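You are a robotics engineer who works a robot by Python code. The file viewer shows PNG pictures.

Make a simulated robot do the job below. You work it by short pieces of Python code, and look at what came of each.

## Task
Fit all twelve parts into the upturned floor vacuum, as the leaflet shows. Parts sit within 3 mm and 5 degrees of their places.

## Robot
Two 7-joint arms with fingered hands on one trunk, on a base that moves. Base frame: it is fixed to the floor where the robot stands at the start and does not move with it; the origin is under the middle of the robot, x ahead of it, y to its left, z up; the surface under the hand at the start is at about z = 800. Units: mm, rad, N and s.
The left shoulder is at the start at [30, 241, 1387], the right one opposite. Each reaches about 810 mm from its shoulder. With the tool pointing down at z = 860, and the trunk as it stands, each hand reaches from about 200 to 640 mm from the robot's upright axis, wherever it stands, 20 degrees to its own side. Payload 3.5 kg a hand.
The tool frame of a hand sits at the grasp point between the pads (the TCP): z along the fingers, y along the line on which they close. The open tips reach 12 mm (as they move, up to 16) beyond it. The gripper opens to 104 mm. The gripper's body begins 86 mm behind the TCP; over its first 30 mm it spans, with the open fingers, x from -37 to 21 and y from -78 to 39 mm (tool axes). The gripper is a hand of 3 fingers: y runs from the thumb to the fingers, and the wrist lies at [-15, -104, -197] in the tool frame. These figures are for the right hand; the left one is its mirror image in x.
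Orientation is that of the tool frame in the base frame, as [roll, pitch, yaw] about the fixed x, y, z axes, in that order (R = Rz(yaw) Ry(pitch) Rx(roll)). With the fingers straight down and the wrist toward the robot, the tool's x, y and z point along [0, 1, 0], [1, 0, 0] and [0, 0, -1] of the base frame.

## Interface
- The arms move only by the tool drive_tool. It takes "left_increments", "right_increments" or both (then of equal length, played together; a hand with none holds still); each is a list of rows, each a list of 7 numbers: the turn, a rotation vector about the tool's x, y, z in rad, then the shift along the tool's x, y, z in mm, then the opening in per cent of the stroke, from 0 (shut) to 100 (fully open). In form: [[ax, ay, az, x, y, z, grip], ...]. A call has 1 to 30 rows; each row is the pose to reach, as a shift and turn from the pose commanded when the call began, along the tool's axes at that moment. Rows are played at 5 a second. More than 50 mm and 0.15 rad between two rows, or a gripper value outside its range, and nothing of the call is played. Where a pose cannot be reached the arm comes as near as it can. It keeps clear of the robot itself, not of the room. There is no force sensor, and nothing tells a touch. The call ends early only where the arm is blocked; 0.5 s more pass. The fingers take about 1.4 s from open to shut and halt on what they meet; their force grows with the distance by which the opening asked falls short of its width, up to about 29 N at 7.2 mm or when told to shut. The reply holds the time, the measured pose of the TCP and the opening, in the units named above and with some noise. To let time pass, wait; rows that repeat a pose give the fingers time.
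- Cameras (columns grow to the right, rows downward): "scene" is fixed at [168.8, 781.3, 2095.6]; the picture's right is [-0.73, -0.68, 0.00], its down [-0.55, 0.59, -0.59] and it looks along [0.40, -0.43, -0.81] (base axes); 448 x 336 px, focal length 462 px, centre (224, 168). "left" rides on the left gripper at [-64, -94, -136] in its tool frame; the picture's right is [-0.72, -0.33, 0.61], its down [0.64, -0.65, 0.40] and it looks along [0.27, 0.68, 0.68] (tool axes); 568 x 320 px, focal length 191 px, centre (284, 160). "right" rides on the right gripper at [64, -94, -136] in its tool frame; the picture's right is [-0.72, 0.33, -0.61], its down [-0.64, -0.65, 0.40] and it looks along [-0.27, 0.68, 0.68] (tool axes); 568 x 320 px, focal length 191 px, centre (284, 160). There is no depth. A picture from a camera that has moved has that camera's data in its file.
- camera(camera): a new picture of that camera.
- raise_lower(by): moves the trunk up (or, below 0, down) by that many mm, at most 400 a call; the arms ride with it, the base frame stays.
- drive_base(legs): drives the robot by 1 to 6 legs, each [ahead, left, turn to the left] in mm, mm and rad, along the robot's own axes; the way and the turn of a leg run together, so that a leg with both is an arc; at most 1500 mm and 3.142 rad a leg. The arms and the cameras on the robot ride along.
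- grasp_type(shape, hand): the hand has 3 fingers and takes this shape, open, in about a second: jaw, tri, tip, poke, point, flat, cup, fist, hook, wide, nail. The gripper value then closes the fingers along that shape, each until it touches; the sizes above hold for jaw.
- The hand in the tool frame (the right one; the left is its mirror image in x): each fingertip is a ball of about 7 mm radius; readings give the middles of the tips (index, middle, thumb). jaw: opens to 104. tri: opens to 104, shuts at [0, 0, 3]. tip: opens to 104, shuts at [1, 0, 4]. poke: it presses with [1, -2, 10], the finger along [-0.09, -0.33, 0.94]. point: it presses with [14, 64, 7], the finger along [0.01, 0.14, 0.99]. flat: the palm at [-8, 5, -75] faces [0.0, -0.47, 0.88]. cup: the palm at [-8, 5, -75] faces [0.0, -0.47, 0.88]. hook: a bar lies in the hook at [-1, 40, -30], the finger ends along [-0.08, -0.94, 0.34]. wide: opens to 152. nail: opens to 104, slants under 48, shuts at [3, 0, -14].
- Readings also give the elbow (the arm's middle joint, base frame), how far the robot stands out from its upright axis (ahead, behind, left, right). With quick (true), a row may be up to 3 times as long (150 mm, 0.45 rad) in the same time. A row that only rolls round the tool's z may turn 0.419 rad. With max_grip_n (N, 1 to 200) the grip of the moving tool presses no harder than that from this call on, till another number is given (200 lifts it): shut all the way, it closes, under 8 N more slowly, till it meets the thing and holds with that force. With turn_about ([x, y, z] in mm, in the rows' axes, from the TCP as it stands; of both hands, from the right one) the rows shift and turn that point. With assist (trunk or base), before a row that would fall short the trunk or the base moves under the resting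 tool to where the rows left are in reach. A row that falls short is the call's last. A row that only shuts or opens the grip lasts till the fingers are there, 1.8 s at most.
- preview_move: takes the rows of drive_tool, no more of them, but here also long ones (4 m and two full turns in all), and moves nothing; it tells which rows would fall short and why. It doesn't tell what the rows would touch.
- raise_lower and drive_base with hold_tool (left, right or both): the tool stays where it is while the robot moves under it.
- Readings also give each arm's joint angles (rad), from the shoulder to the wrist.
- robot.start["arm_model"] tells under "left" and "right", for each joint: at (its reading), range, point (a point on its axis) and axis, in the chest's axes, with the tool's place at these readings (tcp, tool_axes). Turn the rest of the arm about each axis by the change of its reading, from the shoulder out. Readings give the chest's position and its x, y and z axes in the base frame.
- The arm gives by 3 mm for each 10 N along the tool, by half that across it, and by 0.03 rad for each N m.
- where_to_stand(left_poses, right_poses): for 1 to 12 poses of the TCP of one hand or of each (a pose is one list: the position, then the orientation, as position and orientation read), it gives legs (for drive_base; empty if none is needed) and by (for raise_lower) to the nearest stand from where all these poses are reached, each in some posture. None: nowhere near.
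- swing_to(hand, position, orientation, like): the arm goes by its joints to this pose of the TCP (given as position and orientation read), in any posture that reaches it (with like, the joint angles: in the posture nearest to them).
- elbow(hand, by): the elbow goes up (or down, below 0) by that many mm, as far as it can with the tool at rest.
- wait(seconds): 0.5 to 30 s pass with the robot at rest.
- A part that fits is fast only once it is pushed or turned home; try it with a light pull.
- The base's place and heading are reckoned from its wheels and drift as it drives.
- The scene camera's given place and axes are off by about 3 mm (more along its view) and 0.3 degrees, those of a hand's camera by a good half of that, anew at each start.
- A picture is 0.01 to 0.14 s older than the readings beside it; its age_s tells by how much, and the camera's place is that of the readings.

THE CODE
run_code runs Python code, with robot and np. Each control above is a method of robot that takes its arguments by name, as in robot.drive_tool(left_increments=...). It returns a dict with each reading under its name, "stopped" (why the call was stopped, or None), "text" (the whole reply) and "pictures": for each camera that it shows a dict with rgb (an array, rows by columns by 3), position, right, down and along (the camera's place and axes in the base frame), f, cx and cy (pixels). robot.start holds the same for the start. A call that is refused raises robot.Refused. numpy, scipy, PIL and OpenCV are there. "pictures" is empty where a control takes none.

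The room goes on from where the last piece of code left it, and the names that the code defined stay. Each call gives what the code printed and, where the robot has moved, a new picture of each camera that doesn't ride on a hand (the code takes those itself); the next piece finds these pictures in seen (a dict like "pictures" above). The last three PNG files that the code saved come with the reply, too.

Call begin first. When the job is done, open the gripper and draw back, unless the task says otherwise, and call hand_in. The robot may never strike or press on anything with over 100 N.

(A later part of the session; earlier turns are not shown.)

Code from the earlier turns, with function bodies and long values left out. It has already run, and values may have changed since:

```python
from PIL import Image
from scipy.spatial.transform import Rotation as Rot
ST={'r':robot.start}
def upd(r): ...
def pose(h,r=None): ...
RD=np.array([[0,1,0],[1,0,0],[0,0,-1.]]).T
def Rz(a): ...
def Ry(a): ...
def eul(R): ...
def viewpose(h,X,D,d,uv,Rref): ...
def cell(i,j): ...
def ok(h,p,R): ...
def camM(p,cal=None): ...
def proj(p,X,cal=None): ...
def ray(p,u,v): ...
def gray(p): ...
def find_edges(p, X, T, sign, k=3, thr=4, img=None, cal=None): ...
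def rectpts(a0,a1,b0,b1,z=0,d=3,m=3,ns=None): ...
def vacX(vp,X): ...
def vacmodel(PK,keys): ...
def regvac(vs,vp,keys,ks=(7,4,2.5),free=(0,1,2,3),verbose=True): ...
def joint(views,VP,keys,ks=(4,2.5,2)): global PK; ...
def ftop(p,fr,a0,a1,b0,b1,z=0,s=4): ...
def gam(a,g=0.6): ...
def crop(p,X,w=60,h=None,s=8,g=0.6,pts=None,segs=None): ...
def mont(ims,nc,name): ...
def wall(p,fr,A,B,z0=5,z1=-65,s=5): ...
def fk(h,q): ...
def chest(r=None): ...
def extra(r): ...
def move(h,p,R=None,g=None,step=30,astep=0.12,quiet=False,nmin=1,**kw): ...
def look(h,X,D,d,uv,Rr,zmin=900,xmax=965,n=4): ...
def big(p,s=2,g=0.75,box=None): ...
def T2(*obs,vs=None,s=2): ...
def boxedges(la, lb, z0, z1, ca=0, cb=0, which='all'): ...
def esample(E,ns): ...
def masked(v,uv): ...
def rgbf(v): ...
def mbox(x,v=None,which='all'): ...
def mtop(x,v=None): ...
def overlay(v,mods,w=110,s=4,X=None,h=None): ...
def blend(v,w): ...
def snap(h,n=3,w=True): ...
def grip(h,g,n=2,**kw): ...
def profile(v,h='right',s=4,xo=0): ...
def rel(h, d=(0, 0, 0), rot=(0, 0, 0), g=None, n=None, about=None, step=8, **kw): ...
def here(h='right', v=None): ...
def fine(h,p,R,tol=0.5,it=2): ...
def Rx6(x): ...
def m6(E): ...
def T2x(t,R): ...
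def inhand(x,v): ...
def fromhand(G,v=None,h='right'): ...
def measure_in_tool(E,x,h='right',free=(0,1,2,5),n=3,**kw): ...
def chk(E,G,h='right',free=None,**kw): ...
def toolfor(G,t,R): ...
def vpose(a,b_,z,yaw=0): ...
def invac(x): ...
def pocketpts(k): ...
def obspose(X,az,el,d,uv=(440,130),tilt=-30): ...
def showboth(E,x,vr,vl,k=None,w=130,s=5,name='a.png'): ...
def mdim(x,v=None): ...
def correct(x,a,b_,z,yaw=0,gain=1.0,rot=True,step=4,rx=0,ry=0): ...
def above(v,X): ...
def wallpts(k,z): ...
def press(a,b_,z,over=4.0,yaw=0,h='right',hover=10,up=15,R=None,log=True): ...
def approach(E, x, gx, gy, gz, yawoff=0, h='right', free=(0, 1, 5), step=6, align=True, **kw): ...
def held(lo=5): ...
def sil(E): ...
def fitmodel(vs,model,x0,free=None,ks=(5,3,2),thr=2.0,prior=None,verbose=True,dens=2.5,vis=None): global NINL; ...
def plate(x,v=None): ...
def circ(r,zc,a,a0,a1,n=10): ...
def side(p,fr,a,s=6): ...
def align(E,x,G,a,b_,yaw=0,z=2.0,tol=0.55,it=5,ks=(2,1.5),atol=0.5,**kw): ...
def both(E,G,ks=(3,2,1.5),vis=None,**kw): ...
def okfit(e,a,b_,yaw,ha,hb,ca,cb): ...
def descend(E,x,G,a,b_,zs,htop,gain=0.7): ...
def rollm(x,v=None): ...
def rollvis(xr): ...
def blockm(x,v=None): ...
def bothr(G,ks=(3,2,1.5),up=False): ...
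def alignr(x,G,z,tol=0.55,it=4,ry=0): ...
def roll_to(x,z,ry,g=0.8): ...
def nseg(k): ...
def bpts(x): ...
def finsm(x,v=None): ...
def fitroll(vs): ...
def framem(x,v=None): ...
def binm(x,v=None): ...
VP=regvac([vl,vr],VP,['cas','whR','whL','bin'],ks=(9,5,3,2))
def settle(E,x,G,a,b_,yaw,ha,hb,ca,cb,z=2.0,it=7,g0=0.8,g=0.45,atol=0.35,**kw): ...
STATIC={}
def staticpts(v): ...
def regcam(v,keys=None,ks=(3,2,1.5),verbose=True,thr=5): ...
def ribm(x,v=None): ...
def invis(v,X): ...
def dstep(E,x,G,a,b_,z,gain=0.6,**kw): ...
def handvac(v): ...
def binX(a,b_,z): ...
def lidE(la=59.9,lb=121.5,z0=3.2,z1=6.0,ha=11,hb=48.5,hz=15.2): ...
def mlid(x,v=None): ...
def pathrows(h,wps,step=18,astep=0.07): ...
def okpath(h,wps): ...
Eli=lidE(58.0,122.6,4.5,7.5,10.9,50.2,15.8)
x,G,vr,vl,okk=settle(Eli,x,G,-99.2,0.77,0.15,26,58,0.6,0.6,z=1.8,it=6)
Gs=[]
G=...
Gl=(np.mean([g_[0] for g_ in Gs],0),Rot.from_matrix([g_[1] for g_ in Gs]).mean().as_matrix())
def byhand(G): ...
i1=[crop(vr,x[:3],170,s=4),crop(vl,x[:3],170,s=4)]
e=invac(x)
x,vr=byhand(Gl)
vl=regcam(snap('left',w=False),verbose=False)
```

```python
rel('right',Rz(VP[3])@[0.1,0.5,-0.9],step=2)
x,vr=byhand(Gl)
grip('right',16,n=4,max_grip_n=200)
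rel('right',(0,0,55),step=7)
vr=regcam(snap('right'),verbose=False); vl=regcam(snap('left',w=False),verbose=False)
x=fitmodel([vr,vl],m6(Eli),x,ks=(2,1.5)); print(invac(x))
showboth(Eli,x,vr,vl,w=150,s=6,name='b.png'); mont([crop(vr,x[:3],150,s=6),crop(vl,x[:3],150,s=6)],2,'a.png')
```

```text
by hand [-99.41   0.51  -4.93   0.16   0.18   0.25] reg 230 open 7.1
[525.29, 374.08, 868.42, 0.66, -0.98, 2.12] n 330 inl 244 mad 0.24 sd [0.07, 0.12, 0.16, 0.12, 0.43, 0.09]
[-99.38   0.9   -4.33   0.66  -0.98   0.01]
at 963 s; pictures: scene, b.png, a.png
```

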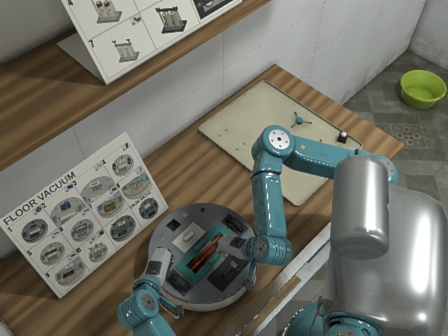

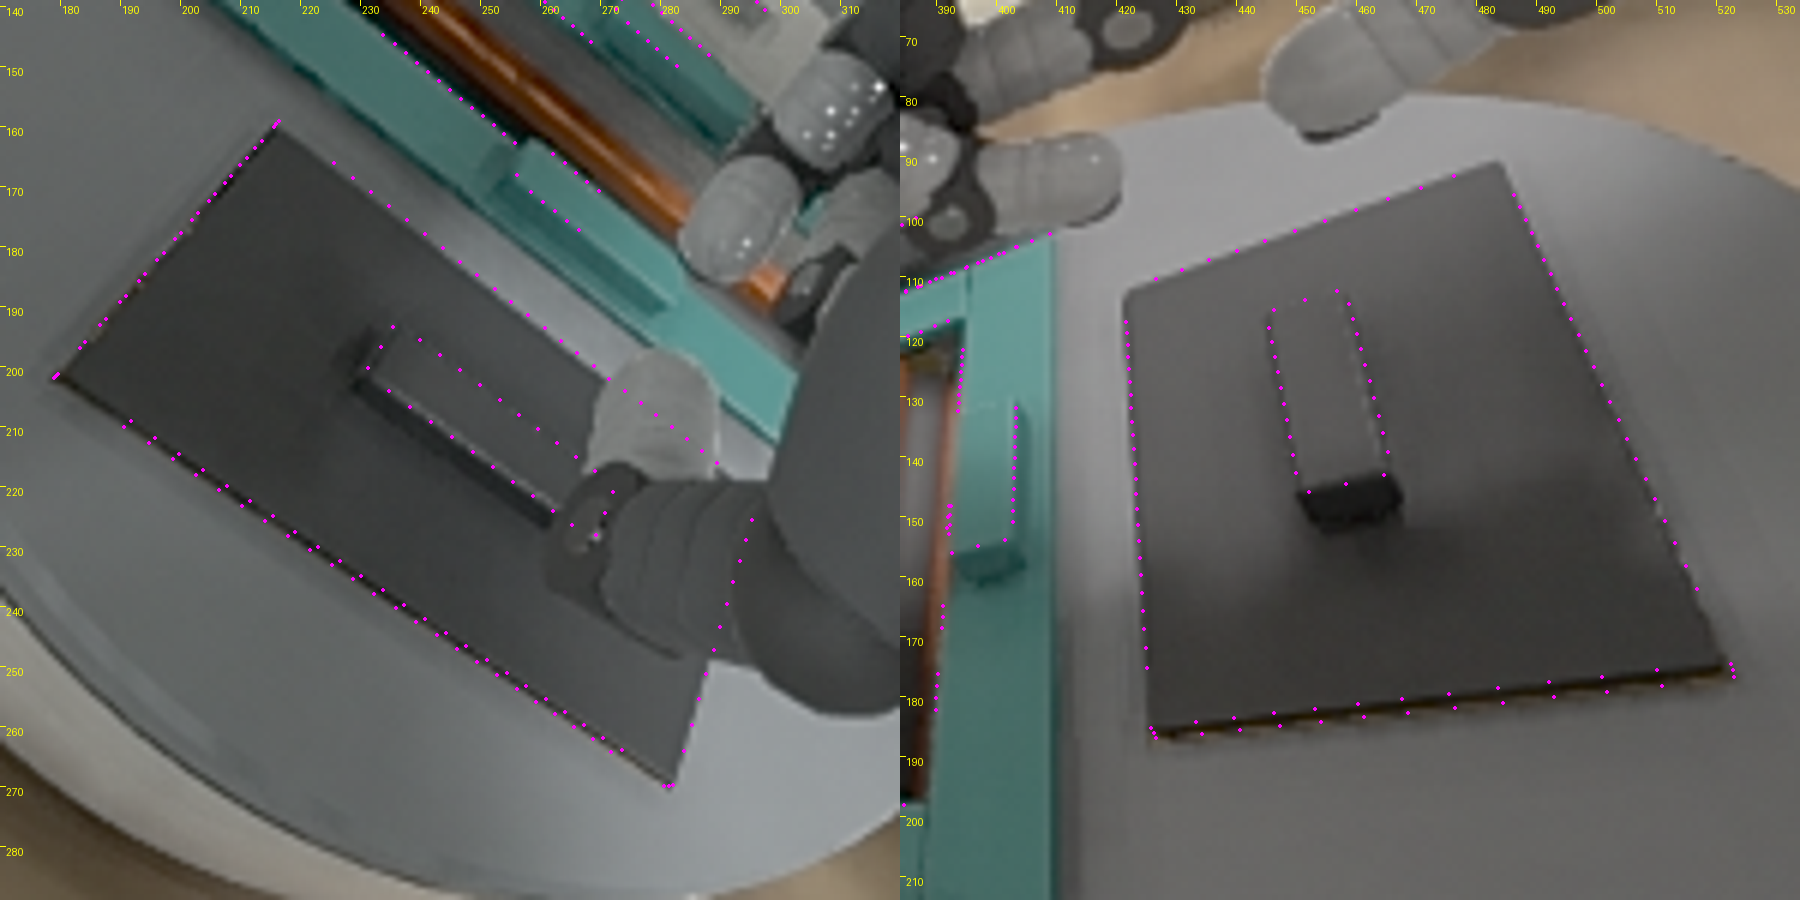

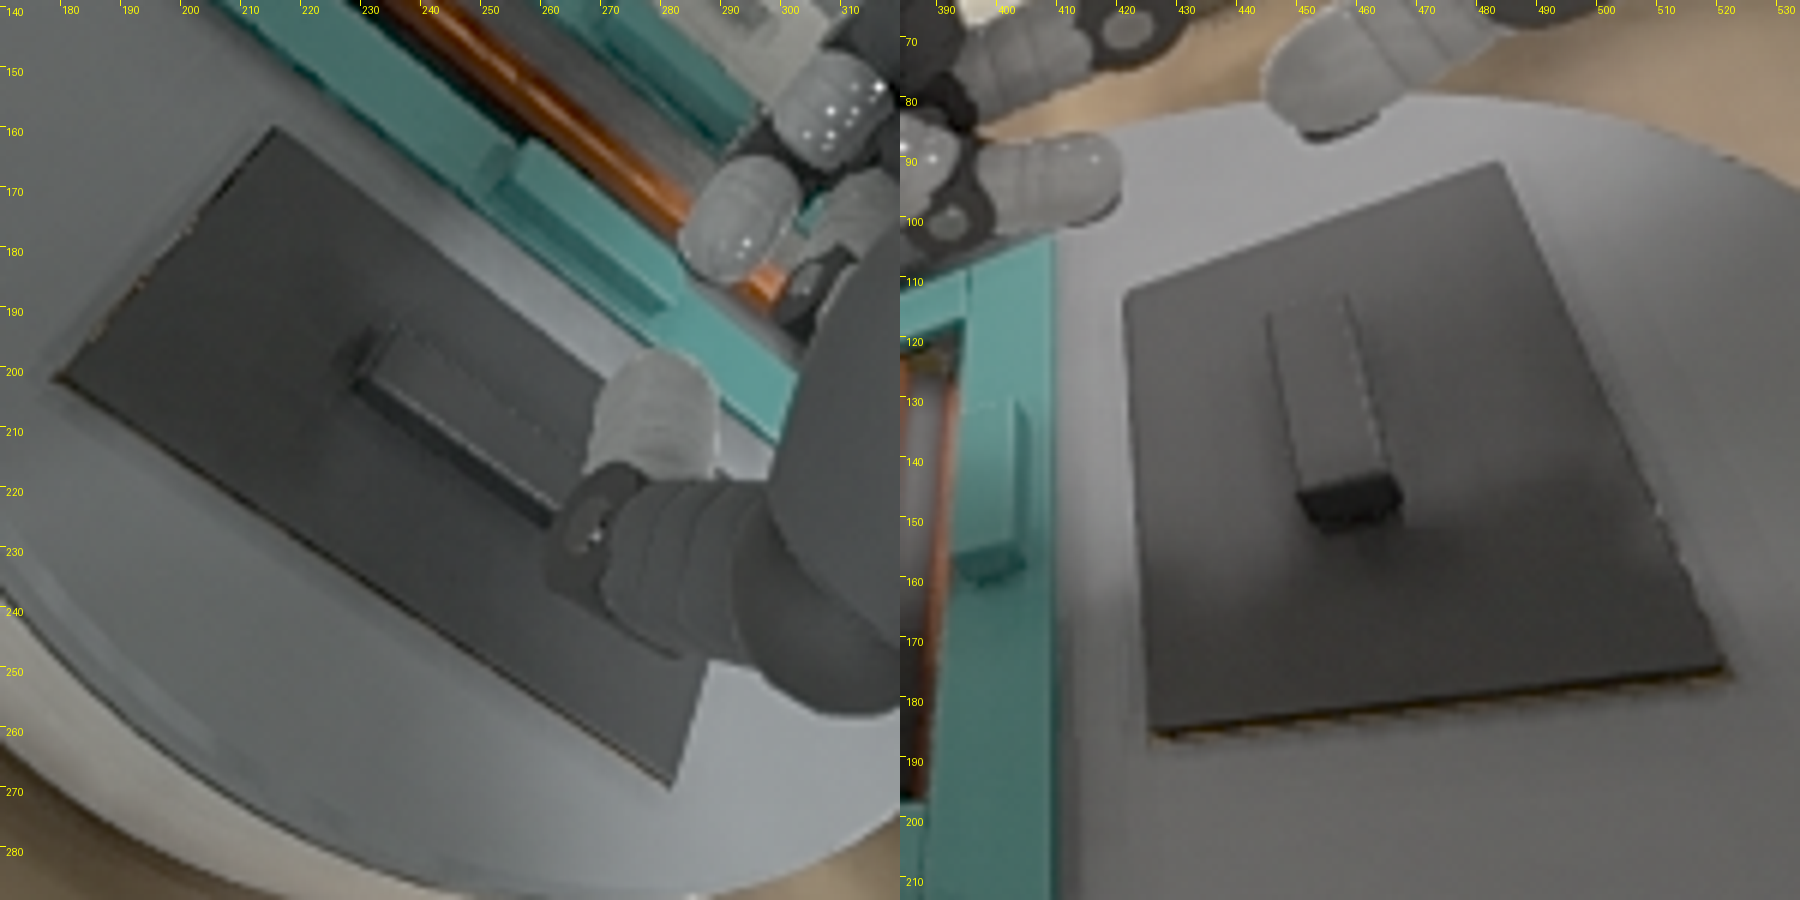

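```python
r=upd(robot.grasp_type(shape='poke',hand='right')); upd(robot.wait(seconds=1))
v1,vl1=press(-99.3,0.8,11.4,over=6,yaw=1,hover=12,up=45)
vr=regcam(snap('right'),verbose=False); vl=regcam(snap('left',w=False),verbose=False)
x=fitmodel([vr,vl],m6(Eli),x,ks=(2,1.5)); print(invac(x)); xlid=x.copy()
mont([crop(v1,x[:3],150,s=4),crop(vl1,x[:3],150,s=4),crop(vr,x[:3],150,s=4),crop(vl,x[:3],150,s=4)],2,'a.png')
```

```text
tip bottom at [-99.64  -0.34  10.59] asked 5.4 tip [1.6, -0.2, 3.2]
[525.24, 374.05, 868.41, 0.83, -0.98, 2.12] n 334 inl 249 mad 0.2 sd [0.07, 0.13, 0.15, 0.12, 0.43, 0.08]
[-99.44   0.88  -4.34   0.83  -0.98   0.02]
at 972 s; pictures: scene, a.png
```

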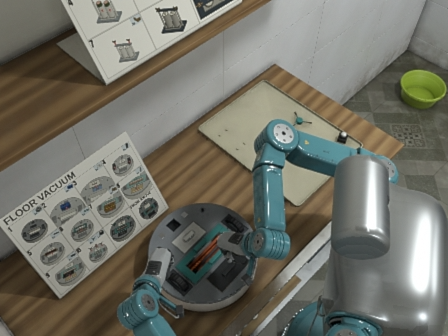

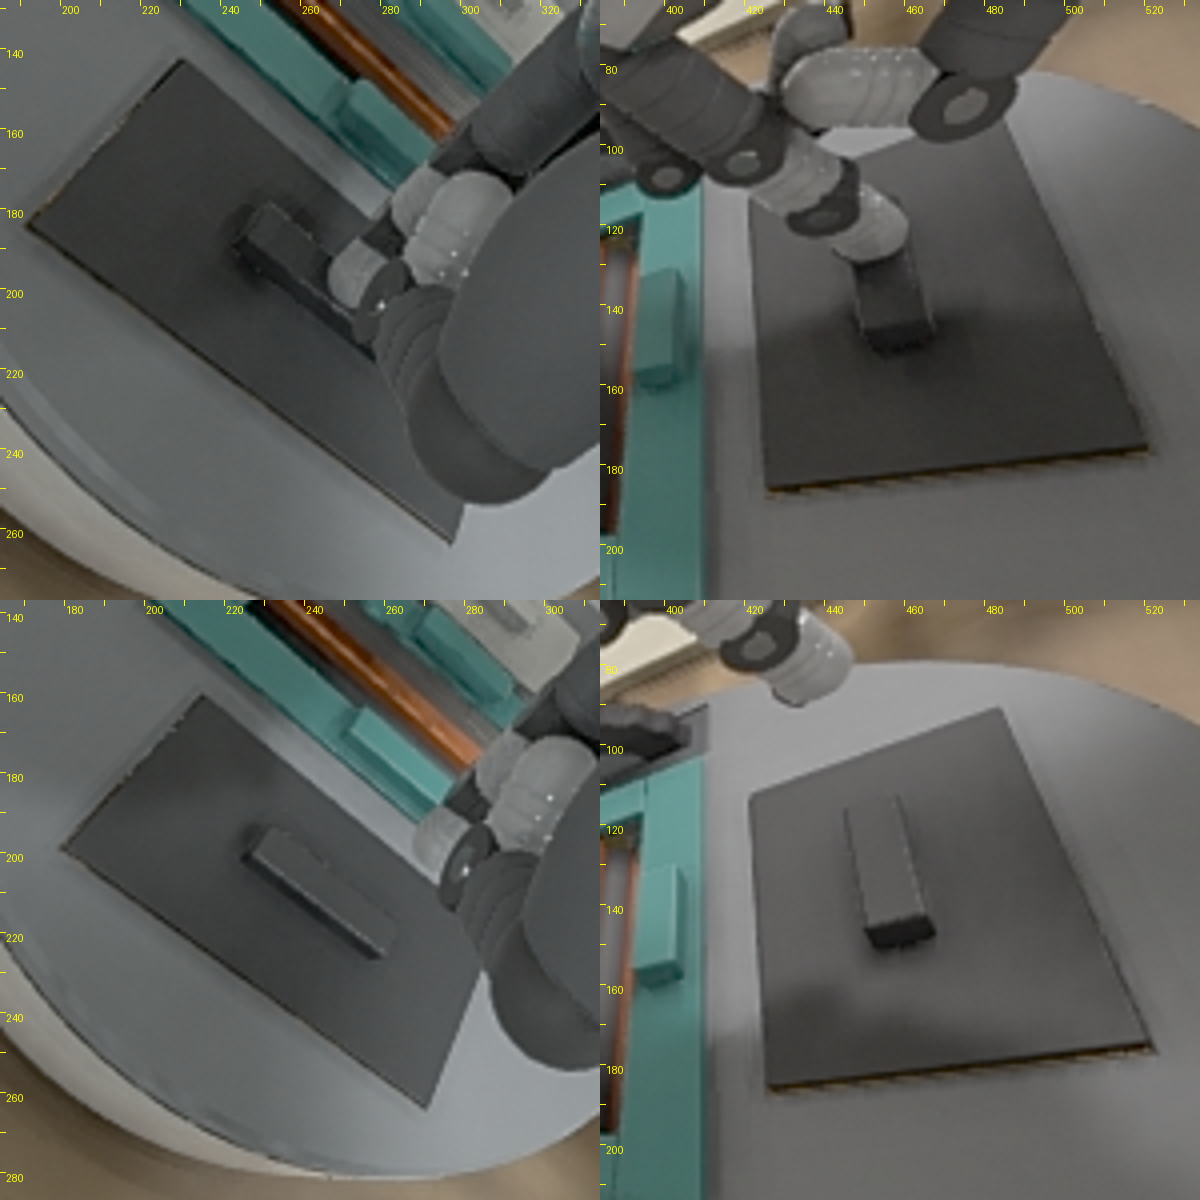

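```python
STATIC['lid']=(Eli,invac(xlid)*[1,1,1,0,0,1])
p,R=pose('right'); move('right',p+[0,0,20],R,quiet=True)
r=upd(robot.grasp_type(shape='jaw',hand='right')); grip('right',0,n=3)
move('right',vacX(VP,[-60,-20,80]),Rz(60)@RD,quiet=True)
PV=[]
for (a,b_,z,yaw) in ((90,-60,60,75),(140,-40,50,75),(130,-130,45,60),(80,-100,40,90)):
    q=vacX(VP,[a,b_,z]); Q=Rz(yaw)@RD
    if ok('right',q,Q):
        move('right',q,Q,quiet=True); PV.append(regcam(snap('right',4)))
mont([big(v,1.5) for v in PV],2,'a.png')
```

```text
reg right [-0.72 -0.05 -1.31  1.81 -6.44  2.38] n 521 inl 403 mad 0.22
 reg right [-1.69 -0.83 -1.35 -0.35 -0.12 -1.13] n 355 inl 241 mad 0.19
 reg right [-1.74 -0.09 -0.46  0.99 -1.41 -0.63] n 343 inl 260 mad 0.18
 reg right [ 0.05 -0.57  0.08  1.69 -5.31  2.78] n 504 inl 433 mad 0.22
at 988 s; pictures: scene, a.png
```

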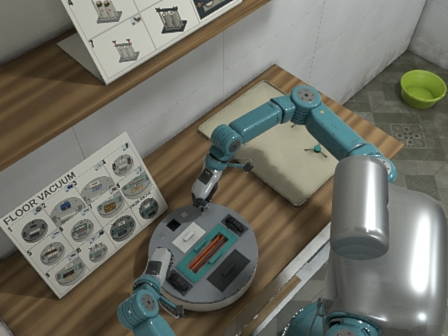

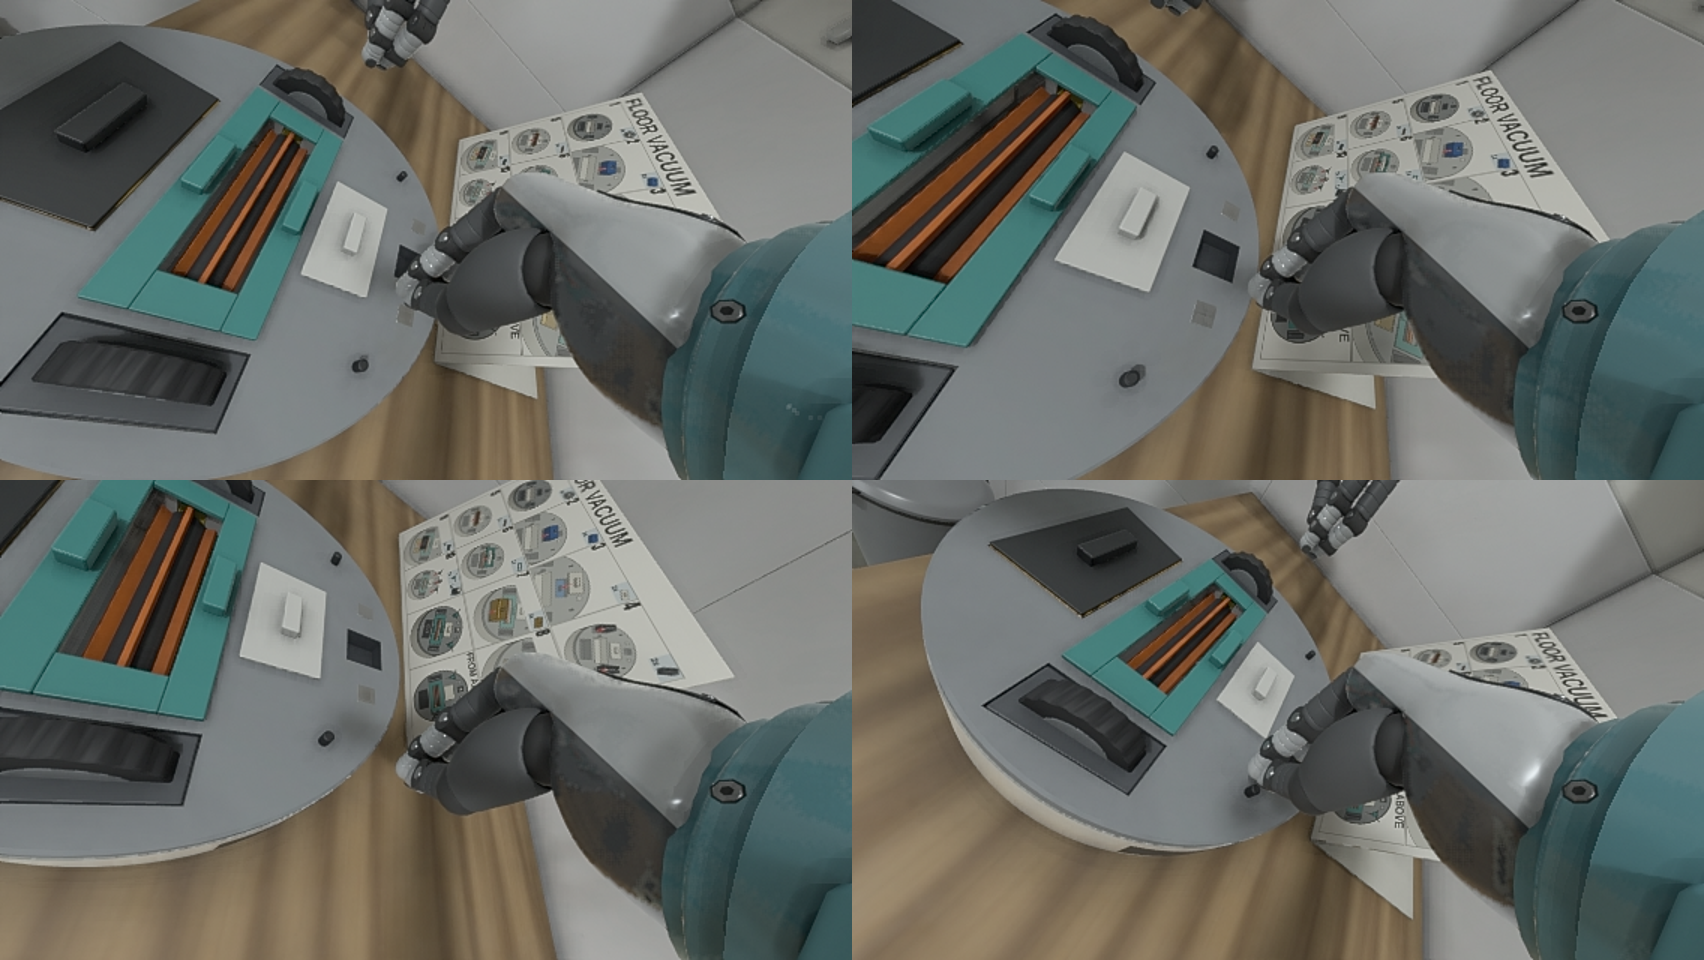

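```python
def circE(r,z,up,n=12,silo=False,c=(0,0)):
    E=[];rr=r/np.cos(np.pi/n)*(1-0.35*(1-np.cos(np.pi/n)))
    for i in range(n):
        a0,a1=2*np.pi*i/n,2*np.pi*(i+1)/n; am=(a0+a1)/2
        E.append((np.array([c[0]+rr*np.cos(a0),c[1]+rr*np.sin(a0),z]),np.array([c[0]+rr*np.cos(a1),c[1]+rr*np.sin(a1),z]),np.array([np.cos(am),np.sin(am),0])*(2 if silo else 1),np.array([0,0,1. if up else -1.])))
    return E
def sideE(r,z0,z1,R,t,v,c=(0,0)):
    o=R.T@(camM(v)[0]-t)-[c[0],c[1],0]; D=np.hypot(o[0],o[1]); th=np.arctan2(o[1],o[0]); dl=np.arccos(min(1,r/max(D,r+1e-3))); n=o/np.linalg.norm(o); E=[]
    for s_ in (1,-1):
        q=np.array([c[0]+r*np.cos(th+s_*dl),c[1]+r*np.sin(th+s_*dl)]); E.append((np.r_[q,z0],np.r_[q,z1],n,n))
    return E
def mpeg(x,v=None):
    R=Rz(VP[3]); t=vacX(VP,[x[0],x[1],0])
    return circE(x[2],x[3],True,8,True)+circE(x[2],0,False,8,True)+sideE(x[2],0,x[3],R,t,v),R,t
PV.append(regcam(snap('left',4)))
for az,el,d,X in ((125,35,230,[90,94,5]),(112,30,245,[105,0,10])):
    q,Q=obspose(vacX(VP,X),az,el,d); print(q)
    if ok('left',q,Q) and q[2]>905: move('left',q,Q); PV.append(regcam(snap('left',4)))
pgR=fitmodel(PV,mpeg,[88.5,-94,3.7,12],ks=(4,2.5,1.5)); pgL=fitmodel(PV,mpeg,[88.5,94,3.7,12],ks=(4,2.5,1.5))
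mont([overlay(v,[(mpeg,pg)],30,8) for pg in (pgR,pgL) for v in PV],len(PV),'a.png'); Image.fromarray(big(PV[-1])).save('b.png')
```

```text
reg left [ 1.04  0.24  0.78  0.56  0.69 -1.3 ] n 499 inl 424 mad 0.17
[757.17 610.9  923.83]
left at [757.8 609.3 922.1] err [ 0.63 -1.6  -1.73] ang [-0.3 -0.1 -0.1] open 0.1 elb [355.1, 617.3, 1004.5] q [1.6, 0.46, -0.86, 0.77, 1.83, -1.06, -0.88]
 reg left [ 0.6  -0.11 -1.64 -0.96  0.26 -1.11] n 97 inl 91 mad 0.08
[799.22 518.73 929.48]
left hand would fall short: row 3 (row 3: the arm is stretched; short by 5.0 mm and 0.017 rad; the last pose is in reach with the trunk moved by -150.0 mm; with assist the robot looks for a place from which the rows are in reach)
left fingertips at the last pose, as now bent (base frame): [[796.0, 510.0, 929.0], [804.0, 523.0, 926.0], [798.0, 518.0, 930.0]]
[88.01, -93.93, 3.82, 8.94] n 173 inl 155 mad 0.2 sd [0.08, 0.08, 0.06, 0.24]
[87.89, 93.89, 3.53, 9.83] n 184 inl 180 mad 0.12 sd [0.08, 0.12, 0.07, 0.18]
at 990 s; pictures: scene, a.png, b.png
```

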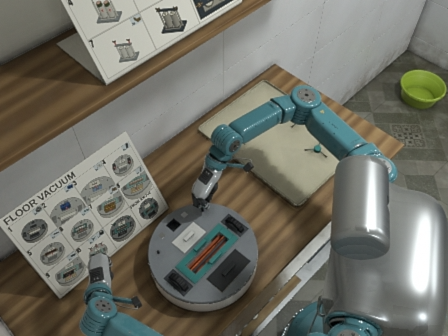

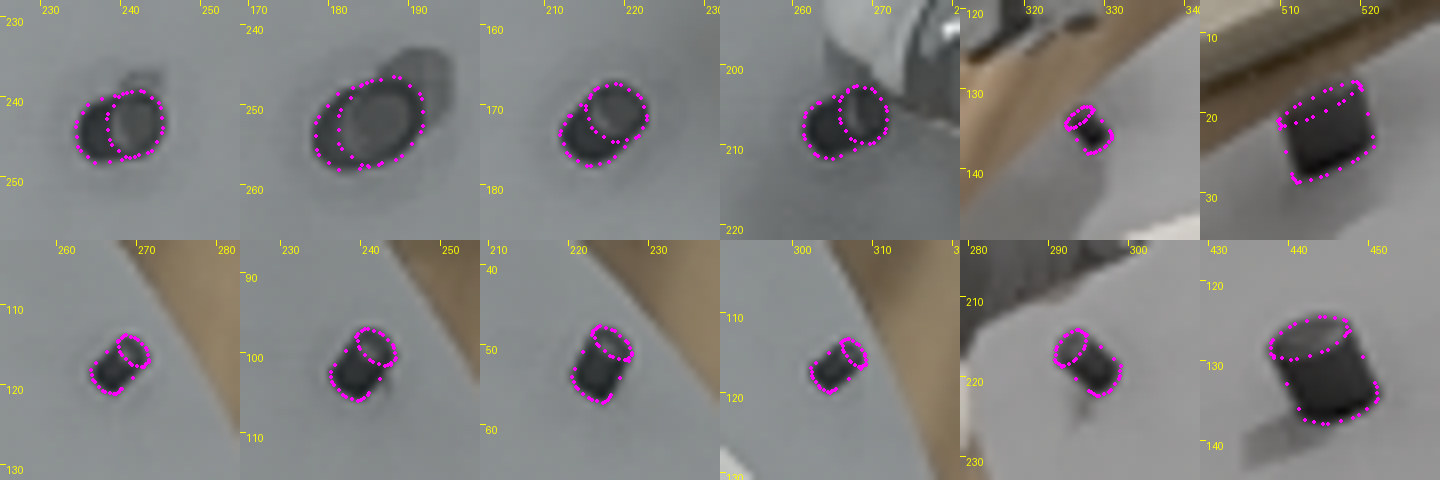

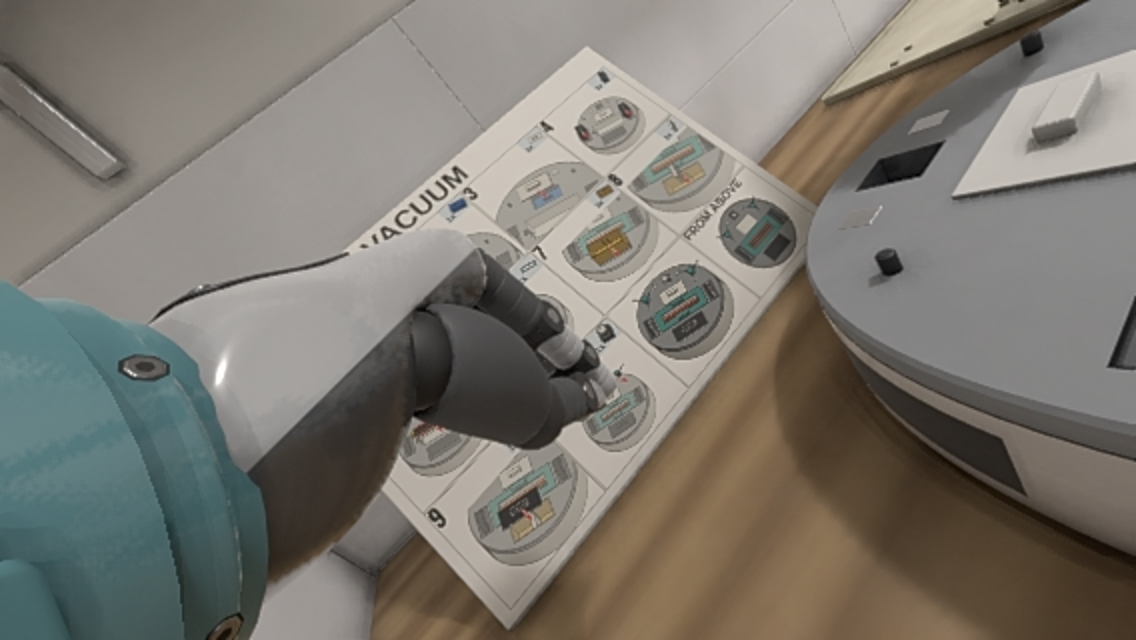

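```python
p,R=pose('right'); move('right',[p[0],p[1],950],R,quiet=True)
wps=[([690,50,950],Rz(80)@RD),([670,-120,930],Rz(70)@RD)]
assert okpath('right',wps)
for q,Q in wps: move('right',q,Q,quiet=True)
BV=[]
for q,yaw in (([680,-160,880],60),([650,-250,875],60),([660,-290,870],20),([720,-290,870],20),([790,-220,870],45),([700,-330,870],-10)):
    Q=Rz(yaw)@RD
    if ok('right',q,Q):
        move('right',q,Q); BV.append(snap('right',4))
mont([big(v,1.5) for v in BV],2,'a.png')
```

```text
right at [ 681.4 -156.3  879.9] err [ 1.4  3.7 -0.1] ang [ 0.   0.2 -0.1] open 0.0 elb [380.2, -342.8, 1038.4] q [2.04, 2.08, -1.62, 2.04, 1.93, -1.2, -0.67]
right at [ 650.4 -251.2  873.1] err [ 0.4 -1.2 -1.9] ang [ 0.   0.2 -0.1] open 0.0 elb [337.2, -340.5, 1019.6] q [2.07, 2.23, -1.59, 1.85, 2.02, -1.4, -0.98]
right at [ 661.2 -291.8  870.1] err [ 1.2 -1.8  0.1] ang [ 0.1 -0.6  0.2] open 0.0 elb [290.7, -334.9, 1037.8] q [1.95, 2.38, -1.56, 1.99, 1.74, -1.06, -0.34]
right at [ 721.9 -289.6  870. ] err [1.9 0.4 0. ] ang [0.2 0.4 0. ] open 0.0 elb [353.0, -342.6, 1041.0] q [1.94, 2.17, -1.57, 1.82, 1.71, -1.04, -0.28]
right at [ 785.5 -219.   869.7] err [-4.5  1.  -0.3] ang [ 0.1 -0.1 -0. ] open 0.0 elb [444.4, -332.2, 1046.6] q [1.97, 1.86, -1.62, 1.61, 1.92, -1.1, -0.66]
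right at [ 703.8 -329.9  869.7] err [ 3.8  0.1 -0.3] ang [ 0.  -0.2 -0.2] open 0.0 elb [317.3, -337.1, 1059.5] q [1.84, 2.28, -1.53, 1.97, 1.35, -0.99, 0.39]
at 1006 s; pictures: scene, a.png
```

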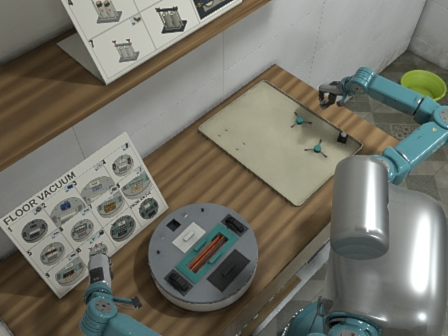

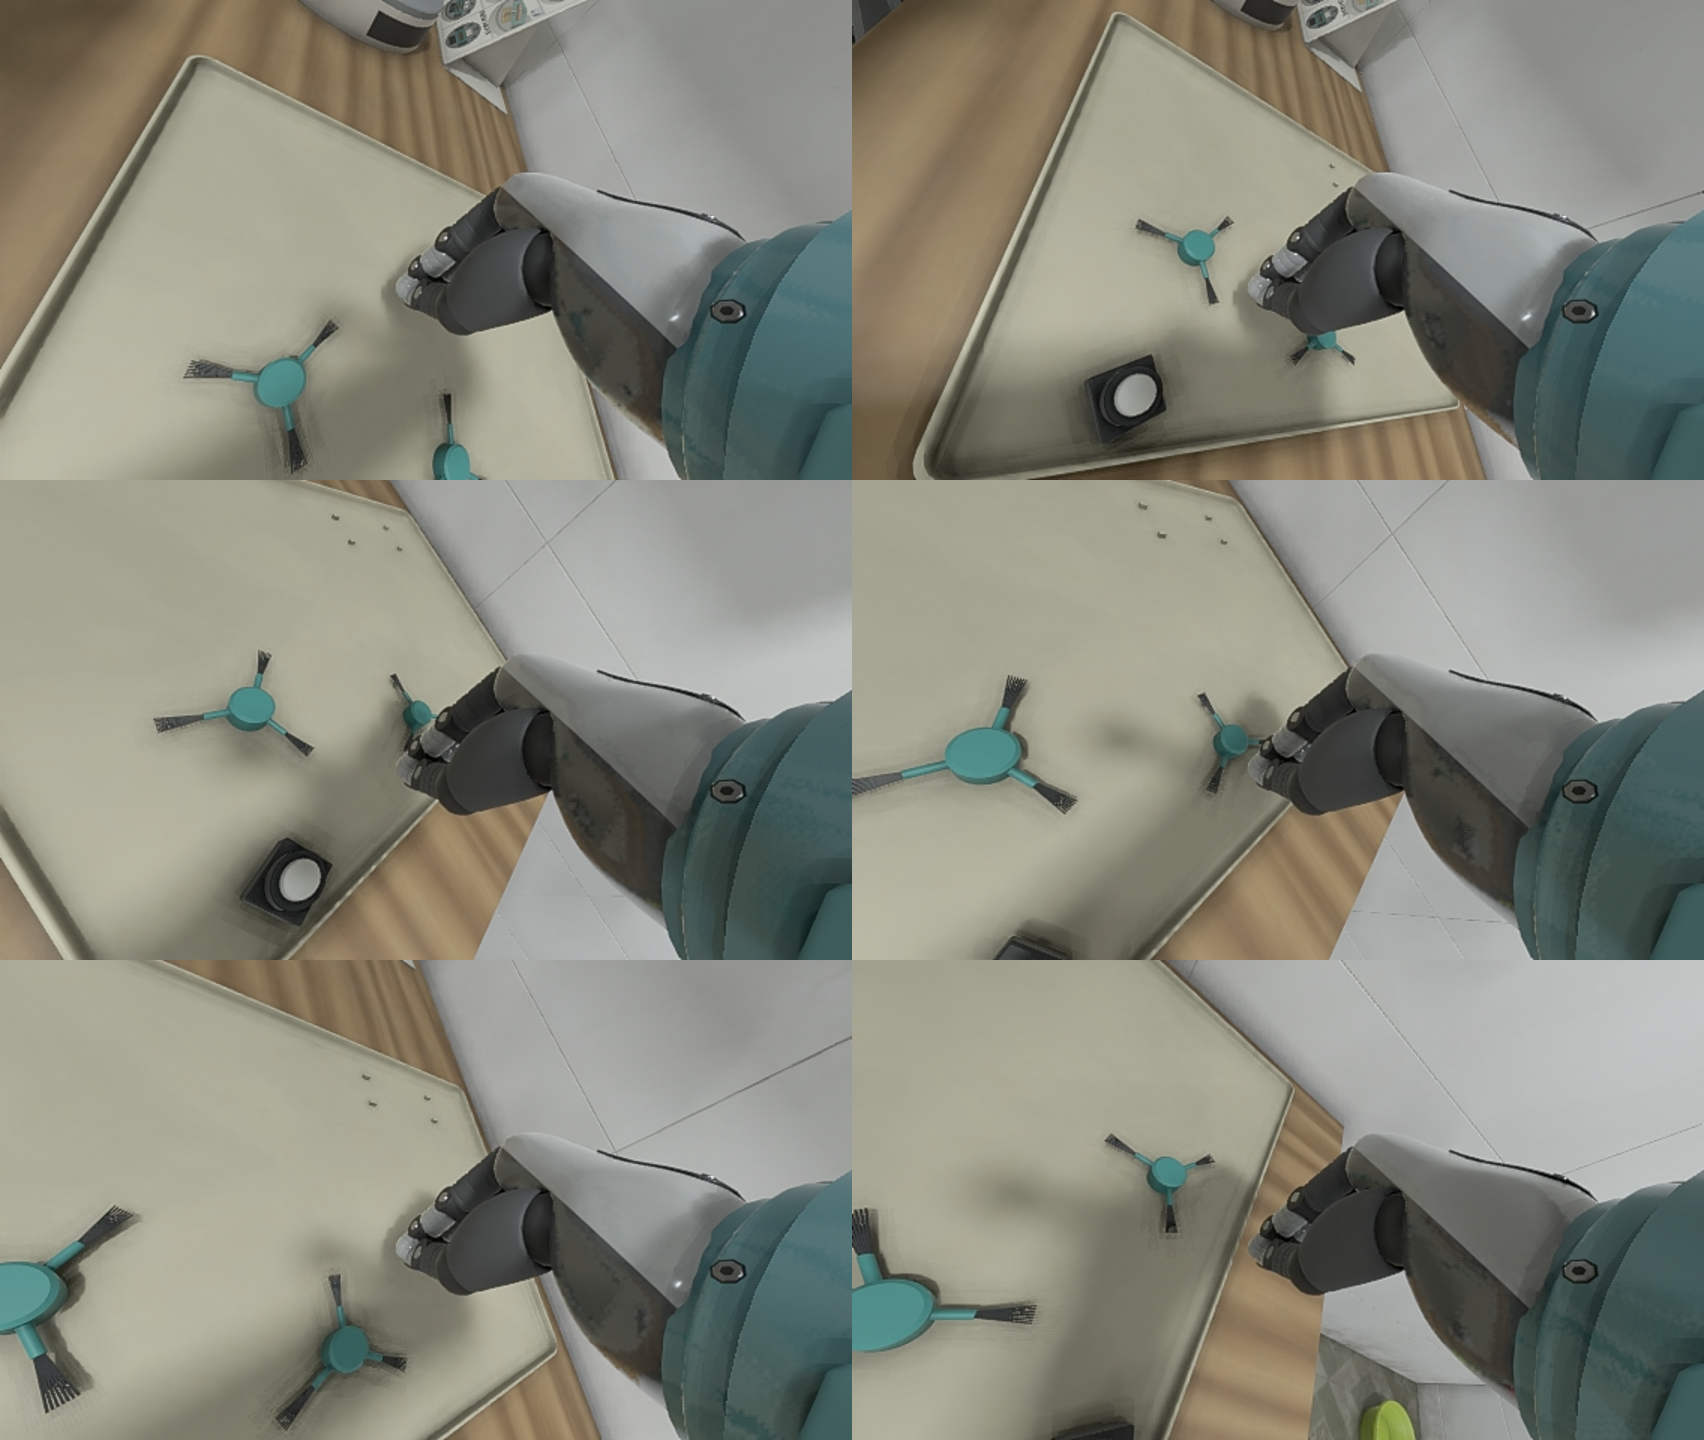

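```python
def obsposeR(X,az,el,d,uv=(128,130),tilt=-30):
    D=-np.array([np.cos(np.radians(az))*np.cos(np.radians(el)),np.sin(np.radians(az))*np.cos(np.radians(el)),np.sin(np.radians(el))])
    return viewpose('right',X,D,d,uv,Rz(az+145)@Ry(tilt)@RD)
move('right',[700,-330,900],Rz(0)@RD,quiet=True)
for X,az,el,d in (([600,-260,815],-100,25,230),([626,-198,812],-90,22,200),([756,-261,812],-150,22,190),([589,-299,820],-60,25,200),([589,-299,820],-90,25,200)):
    q,Q=obsposeR(X,az,el,d); print(q,np.degrees(eul(Q)).round(0),ok('right',q,Q))
```

```text
[ 698.69 -370.41  847.16] [145.  -8. 145.] True
[ 742.41 -263.13  828.6 ] [142.  -9. 155.] True
[ 765.83 -389.74  824.85] [142.  -9.  95.] True
right hand would fall short: row 11, 12, 13 (row 11: joint 3, 5 at its end (1 is at the shoulder); short by 4.0 mm and 0.087 rad; no clear posture reaches the last pose from here; it does with the base 0.0 mm ahead and -100.0 to the left; it does with the tool turned by [-0.367, -0.332, -0.157] rad about the base axes; with assist the robot looks for a place from which the rows are in reach)
right fingertips at the last pose, as now bent (base frame): [[714.0, -295.0, 839.0], [728.0, -294.0, 837.0], [722.0, -297.0, 840.0]]
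[ 721.98 -296.59  839.48] [ 145.   -8. -175.] False
right hand would fall short: row 9 (row 9: joint 1 at its end (1 is at the shoulder); short by 6.0 mm and 0.087 rad; no clear posture reaches the last pose from here; it does with the base -71.0 mm ahead and -71.0 to the left; it does with the tool turned by [-0.227, -0.367, -0.297] rad about the base axes; with assist the robot looks for a place from which the rows are in reach)
right fingertips at the last pose, as now bent (base frame): [[700.0, -358.0, 839.0], [712.0, -364.0, 837.0], [705.0, -363.0, 840.0]]
[ 705.37 -363.4   839.48] [145.  -8. 155.] False
at 1007 s; pictures: scene
```

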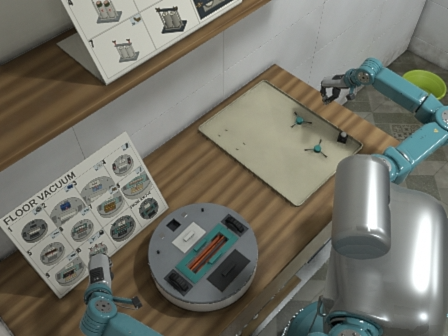

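```python
for X,az,el,d in (([600,-260,815],-100,25,230),([740,-250,812],-145,27,200)):
    q,Q=obsposeR(X,az,el,d); print(q)
    if q[2]>838 and ok('right',q+[0,0,30],Q):
        move('right',q+[0,0,30],Q,quiet=True); move('right',q,Q); BV.append(snap('right',4)); move('right',q+[0,0,30],Q,quiet=True)
mont([big(v,2) for v in BV[-2:]],1,'a.png')
mont([crop(BV[-2],[589,-299,820],90,s=8),crop(BV[-2],[626,-198,812],110,90,s=8),crop(BV[-1],[756,-261,812],110,90,s=8),crop(BV[2],[589,-299,820],90,s=8)],2,'b.png')
```

```text
[ 698.69 -370.41  847.16]
right at [ 698.8 -370.9  846.4] err [ 0.11 -0.49 -0.76] ang [-0.   0.3 -0.1] open 0.0 elb [449.3, -318.6, 981.1] q [2.7, 1.95, -2.08, 0.52, 2.38, -1.83, -1.61]
[ 754.43 -381.92  833.39]
at 1011 s; pictures: scene, a.png, b.png
```

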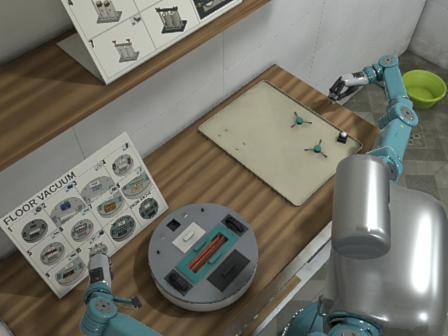

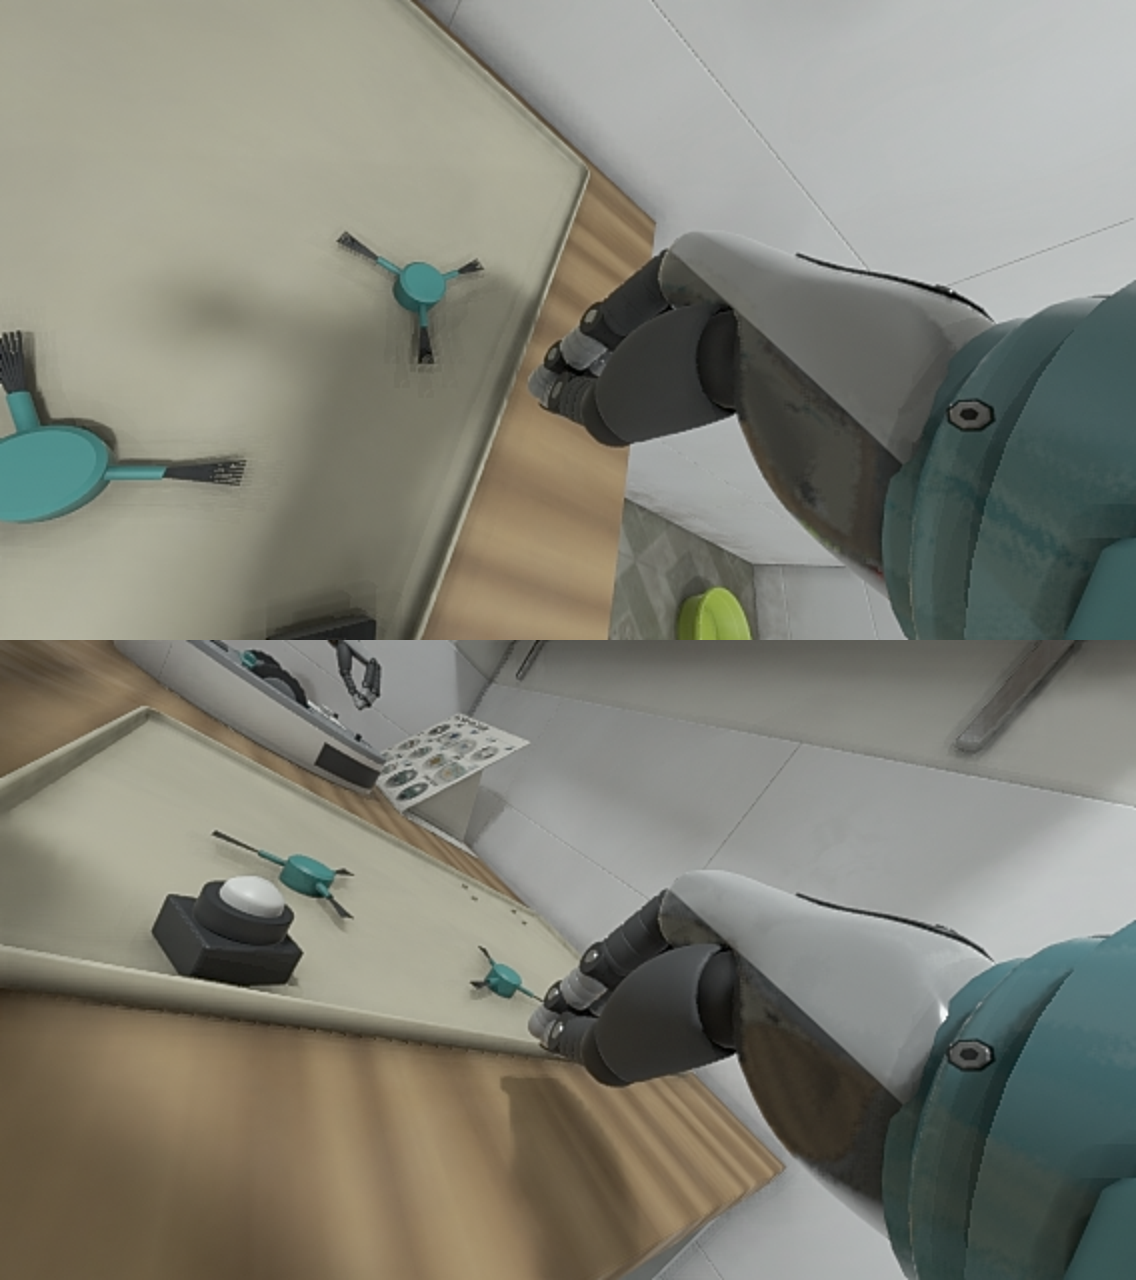

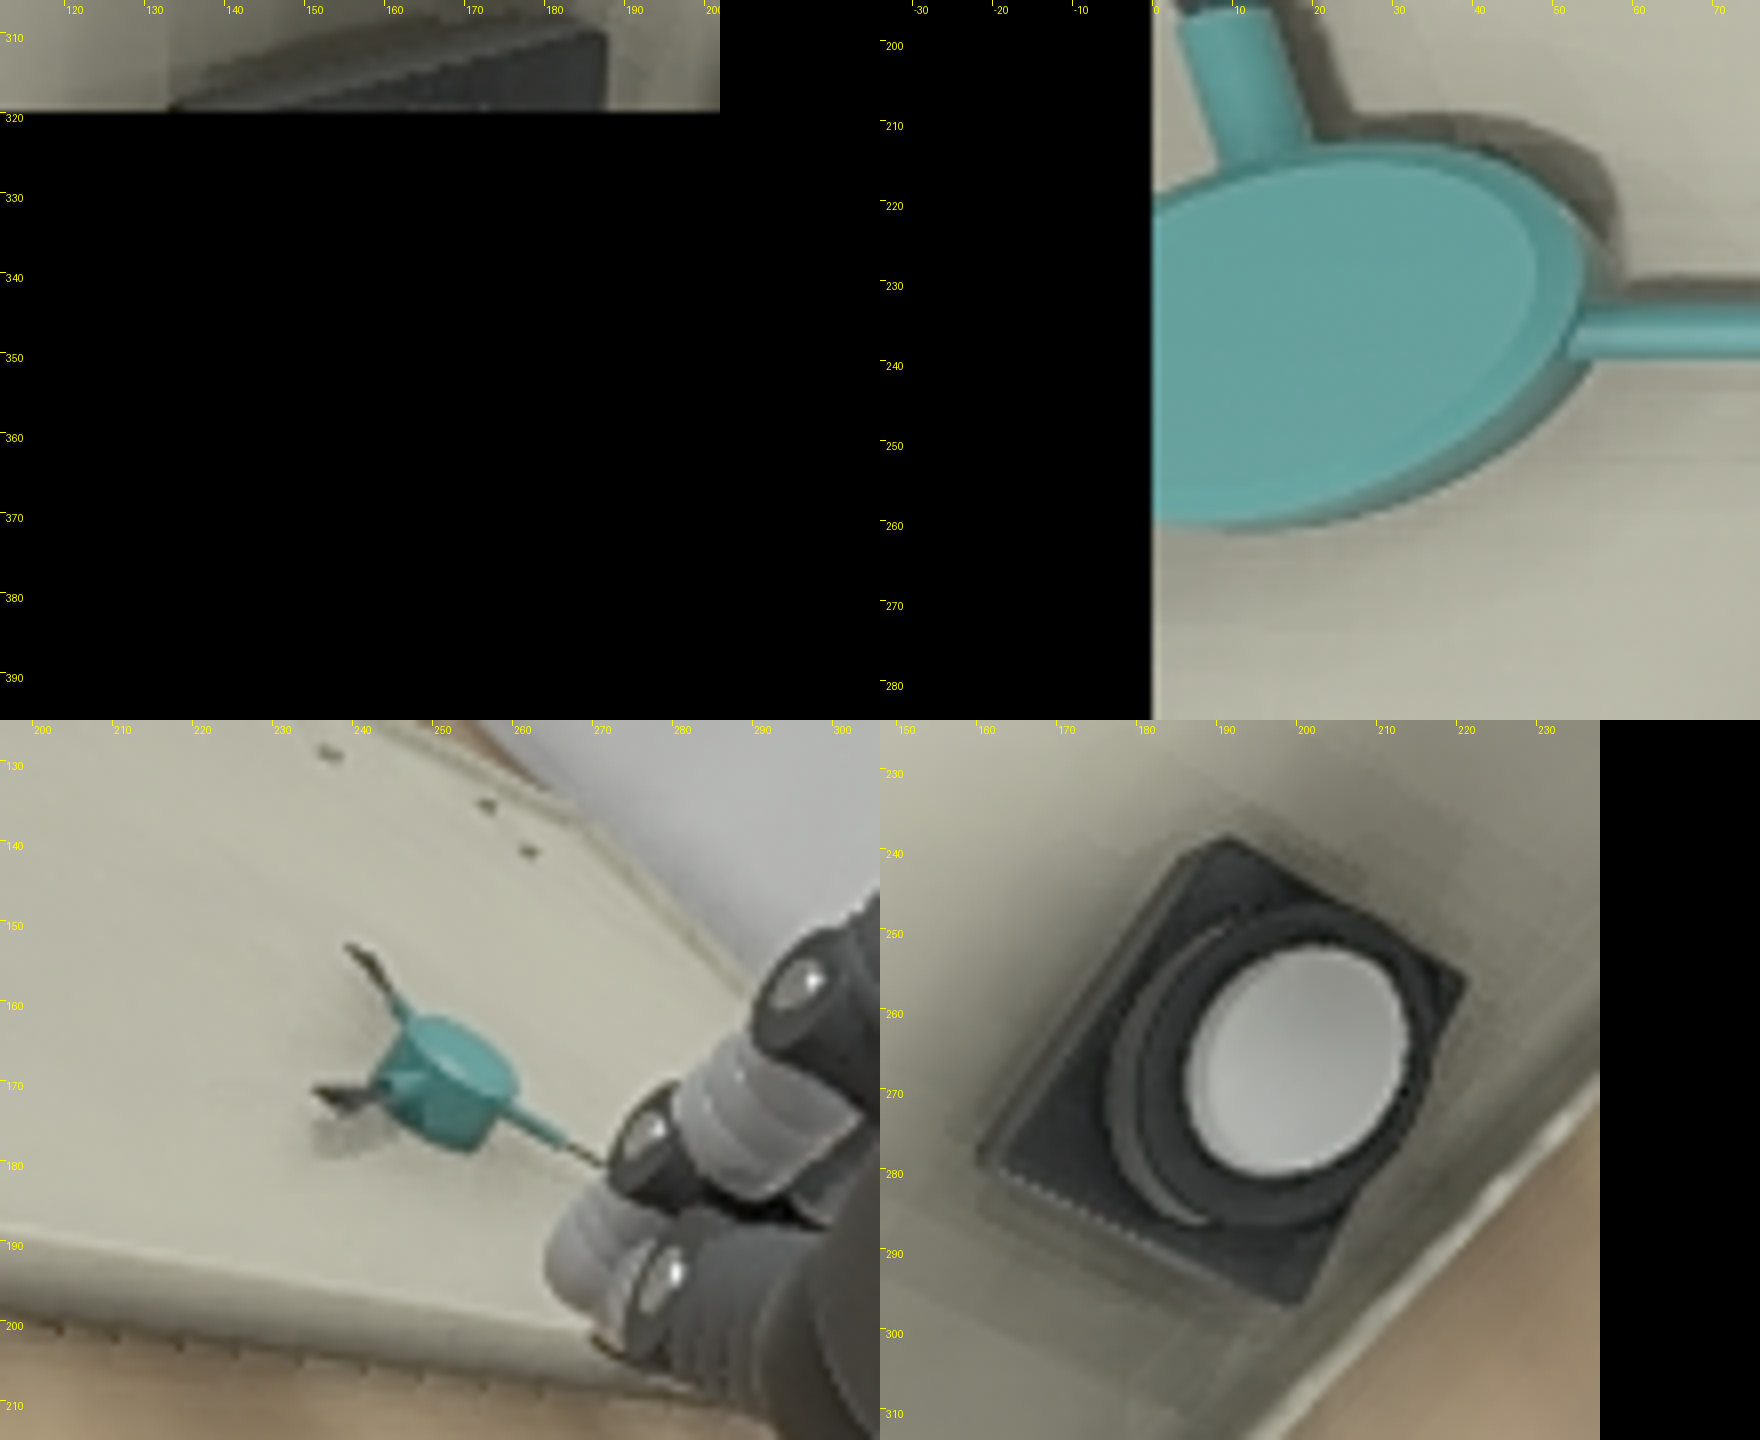

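```python
def mcas(x,v=None,D=None):
    s,h1,r2,h2,r3=x[6:] if D is None else D
    R=Rx6(x[:6]);t=np.array(x[:3],float)
    return sil(boxedges(s,s,0,h1))+circE(r2,h2,True,12,True)+circE(r3,h2,True,12)+sideE(r2,h1,h2,R,t,v),R,t
def mbr(x,v=None,D=None):
    r,h,za,ra,La=x[6:] if D is None else D
    R=Rx6(x[:6]);t=np.array(x[:3],float)
    E=circE(r,h-0.8,True,12,True)+circE(r,0,False,12,True)+sideE(r,0,h-0.8,R,t,v)
    o=R.T@(camM(v)[0]-t)
    for k in range(3):
        u=Rz(120*k)@[1,0,0]; A=u*(r+2)+[0,0,za]; B=u*La+[0,0,za]; n=o-A; n/=np.linalg.norm(n); w=np.cross(u,n); w/=np.linalg.norm(w)
        E+=[(A+w*ra,B+w*ra,n,n),(A-w*ra,B-w*ra,n,n)]
    return E,R,t
cv=[BV[1],BV[2],BV[-1]]
xc=np.r_[589,-299,804.7,0,0,20,32,17,14.5,26,10.5]
def sh(vs,m,x,w=100,s=5): return [overlay(v,[(m,x)],w,s) for v in vs]
i0=sh(cv,mcas,xc)
b2v=[BV[0],BV[1],BV[2],BV[3],BV[-1]]; b1v=[BV[1],BV[3],BV[4],BV[5],BV[-1]]
xb2=np.r_[626,-198,804.7,0,0,49,13,12,8,2,26]; xb1=np.r_[756,-261,804.7,0,0,90,13,12,8,2,26]
mont(i0,3,'a.png'); mont(sh(b2v,mbr,xb2,100,4)+sh(b1v,mbr,xb1,100,4),5,'b.png')
```

```text
at 1011 s; pictures: a.png, b.png
```

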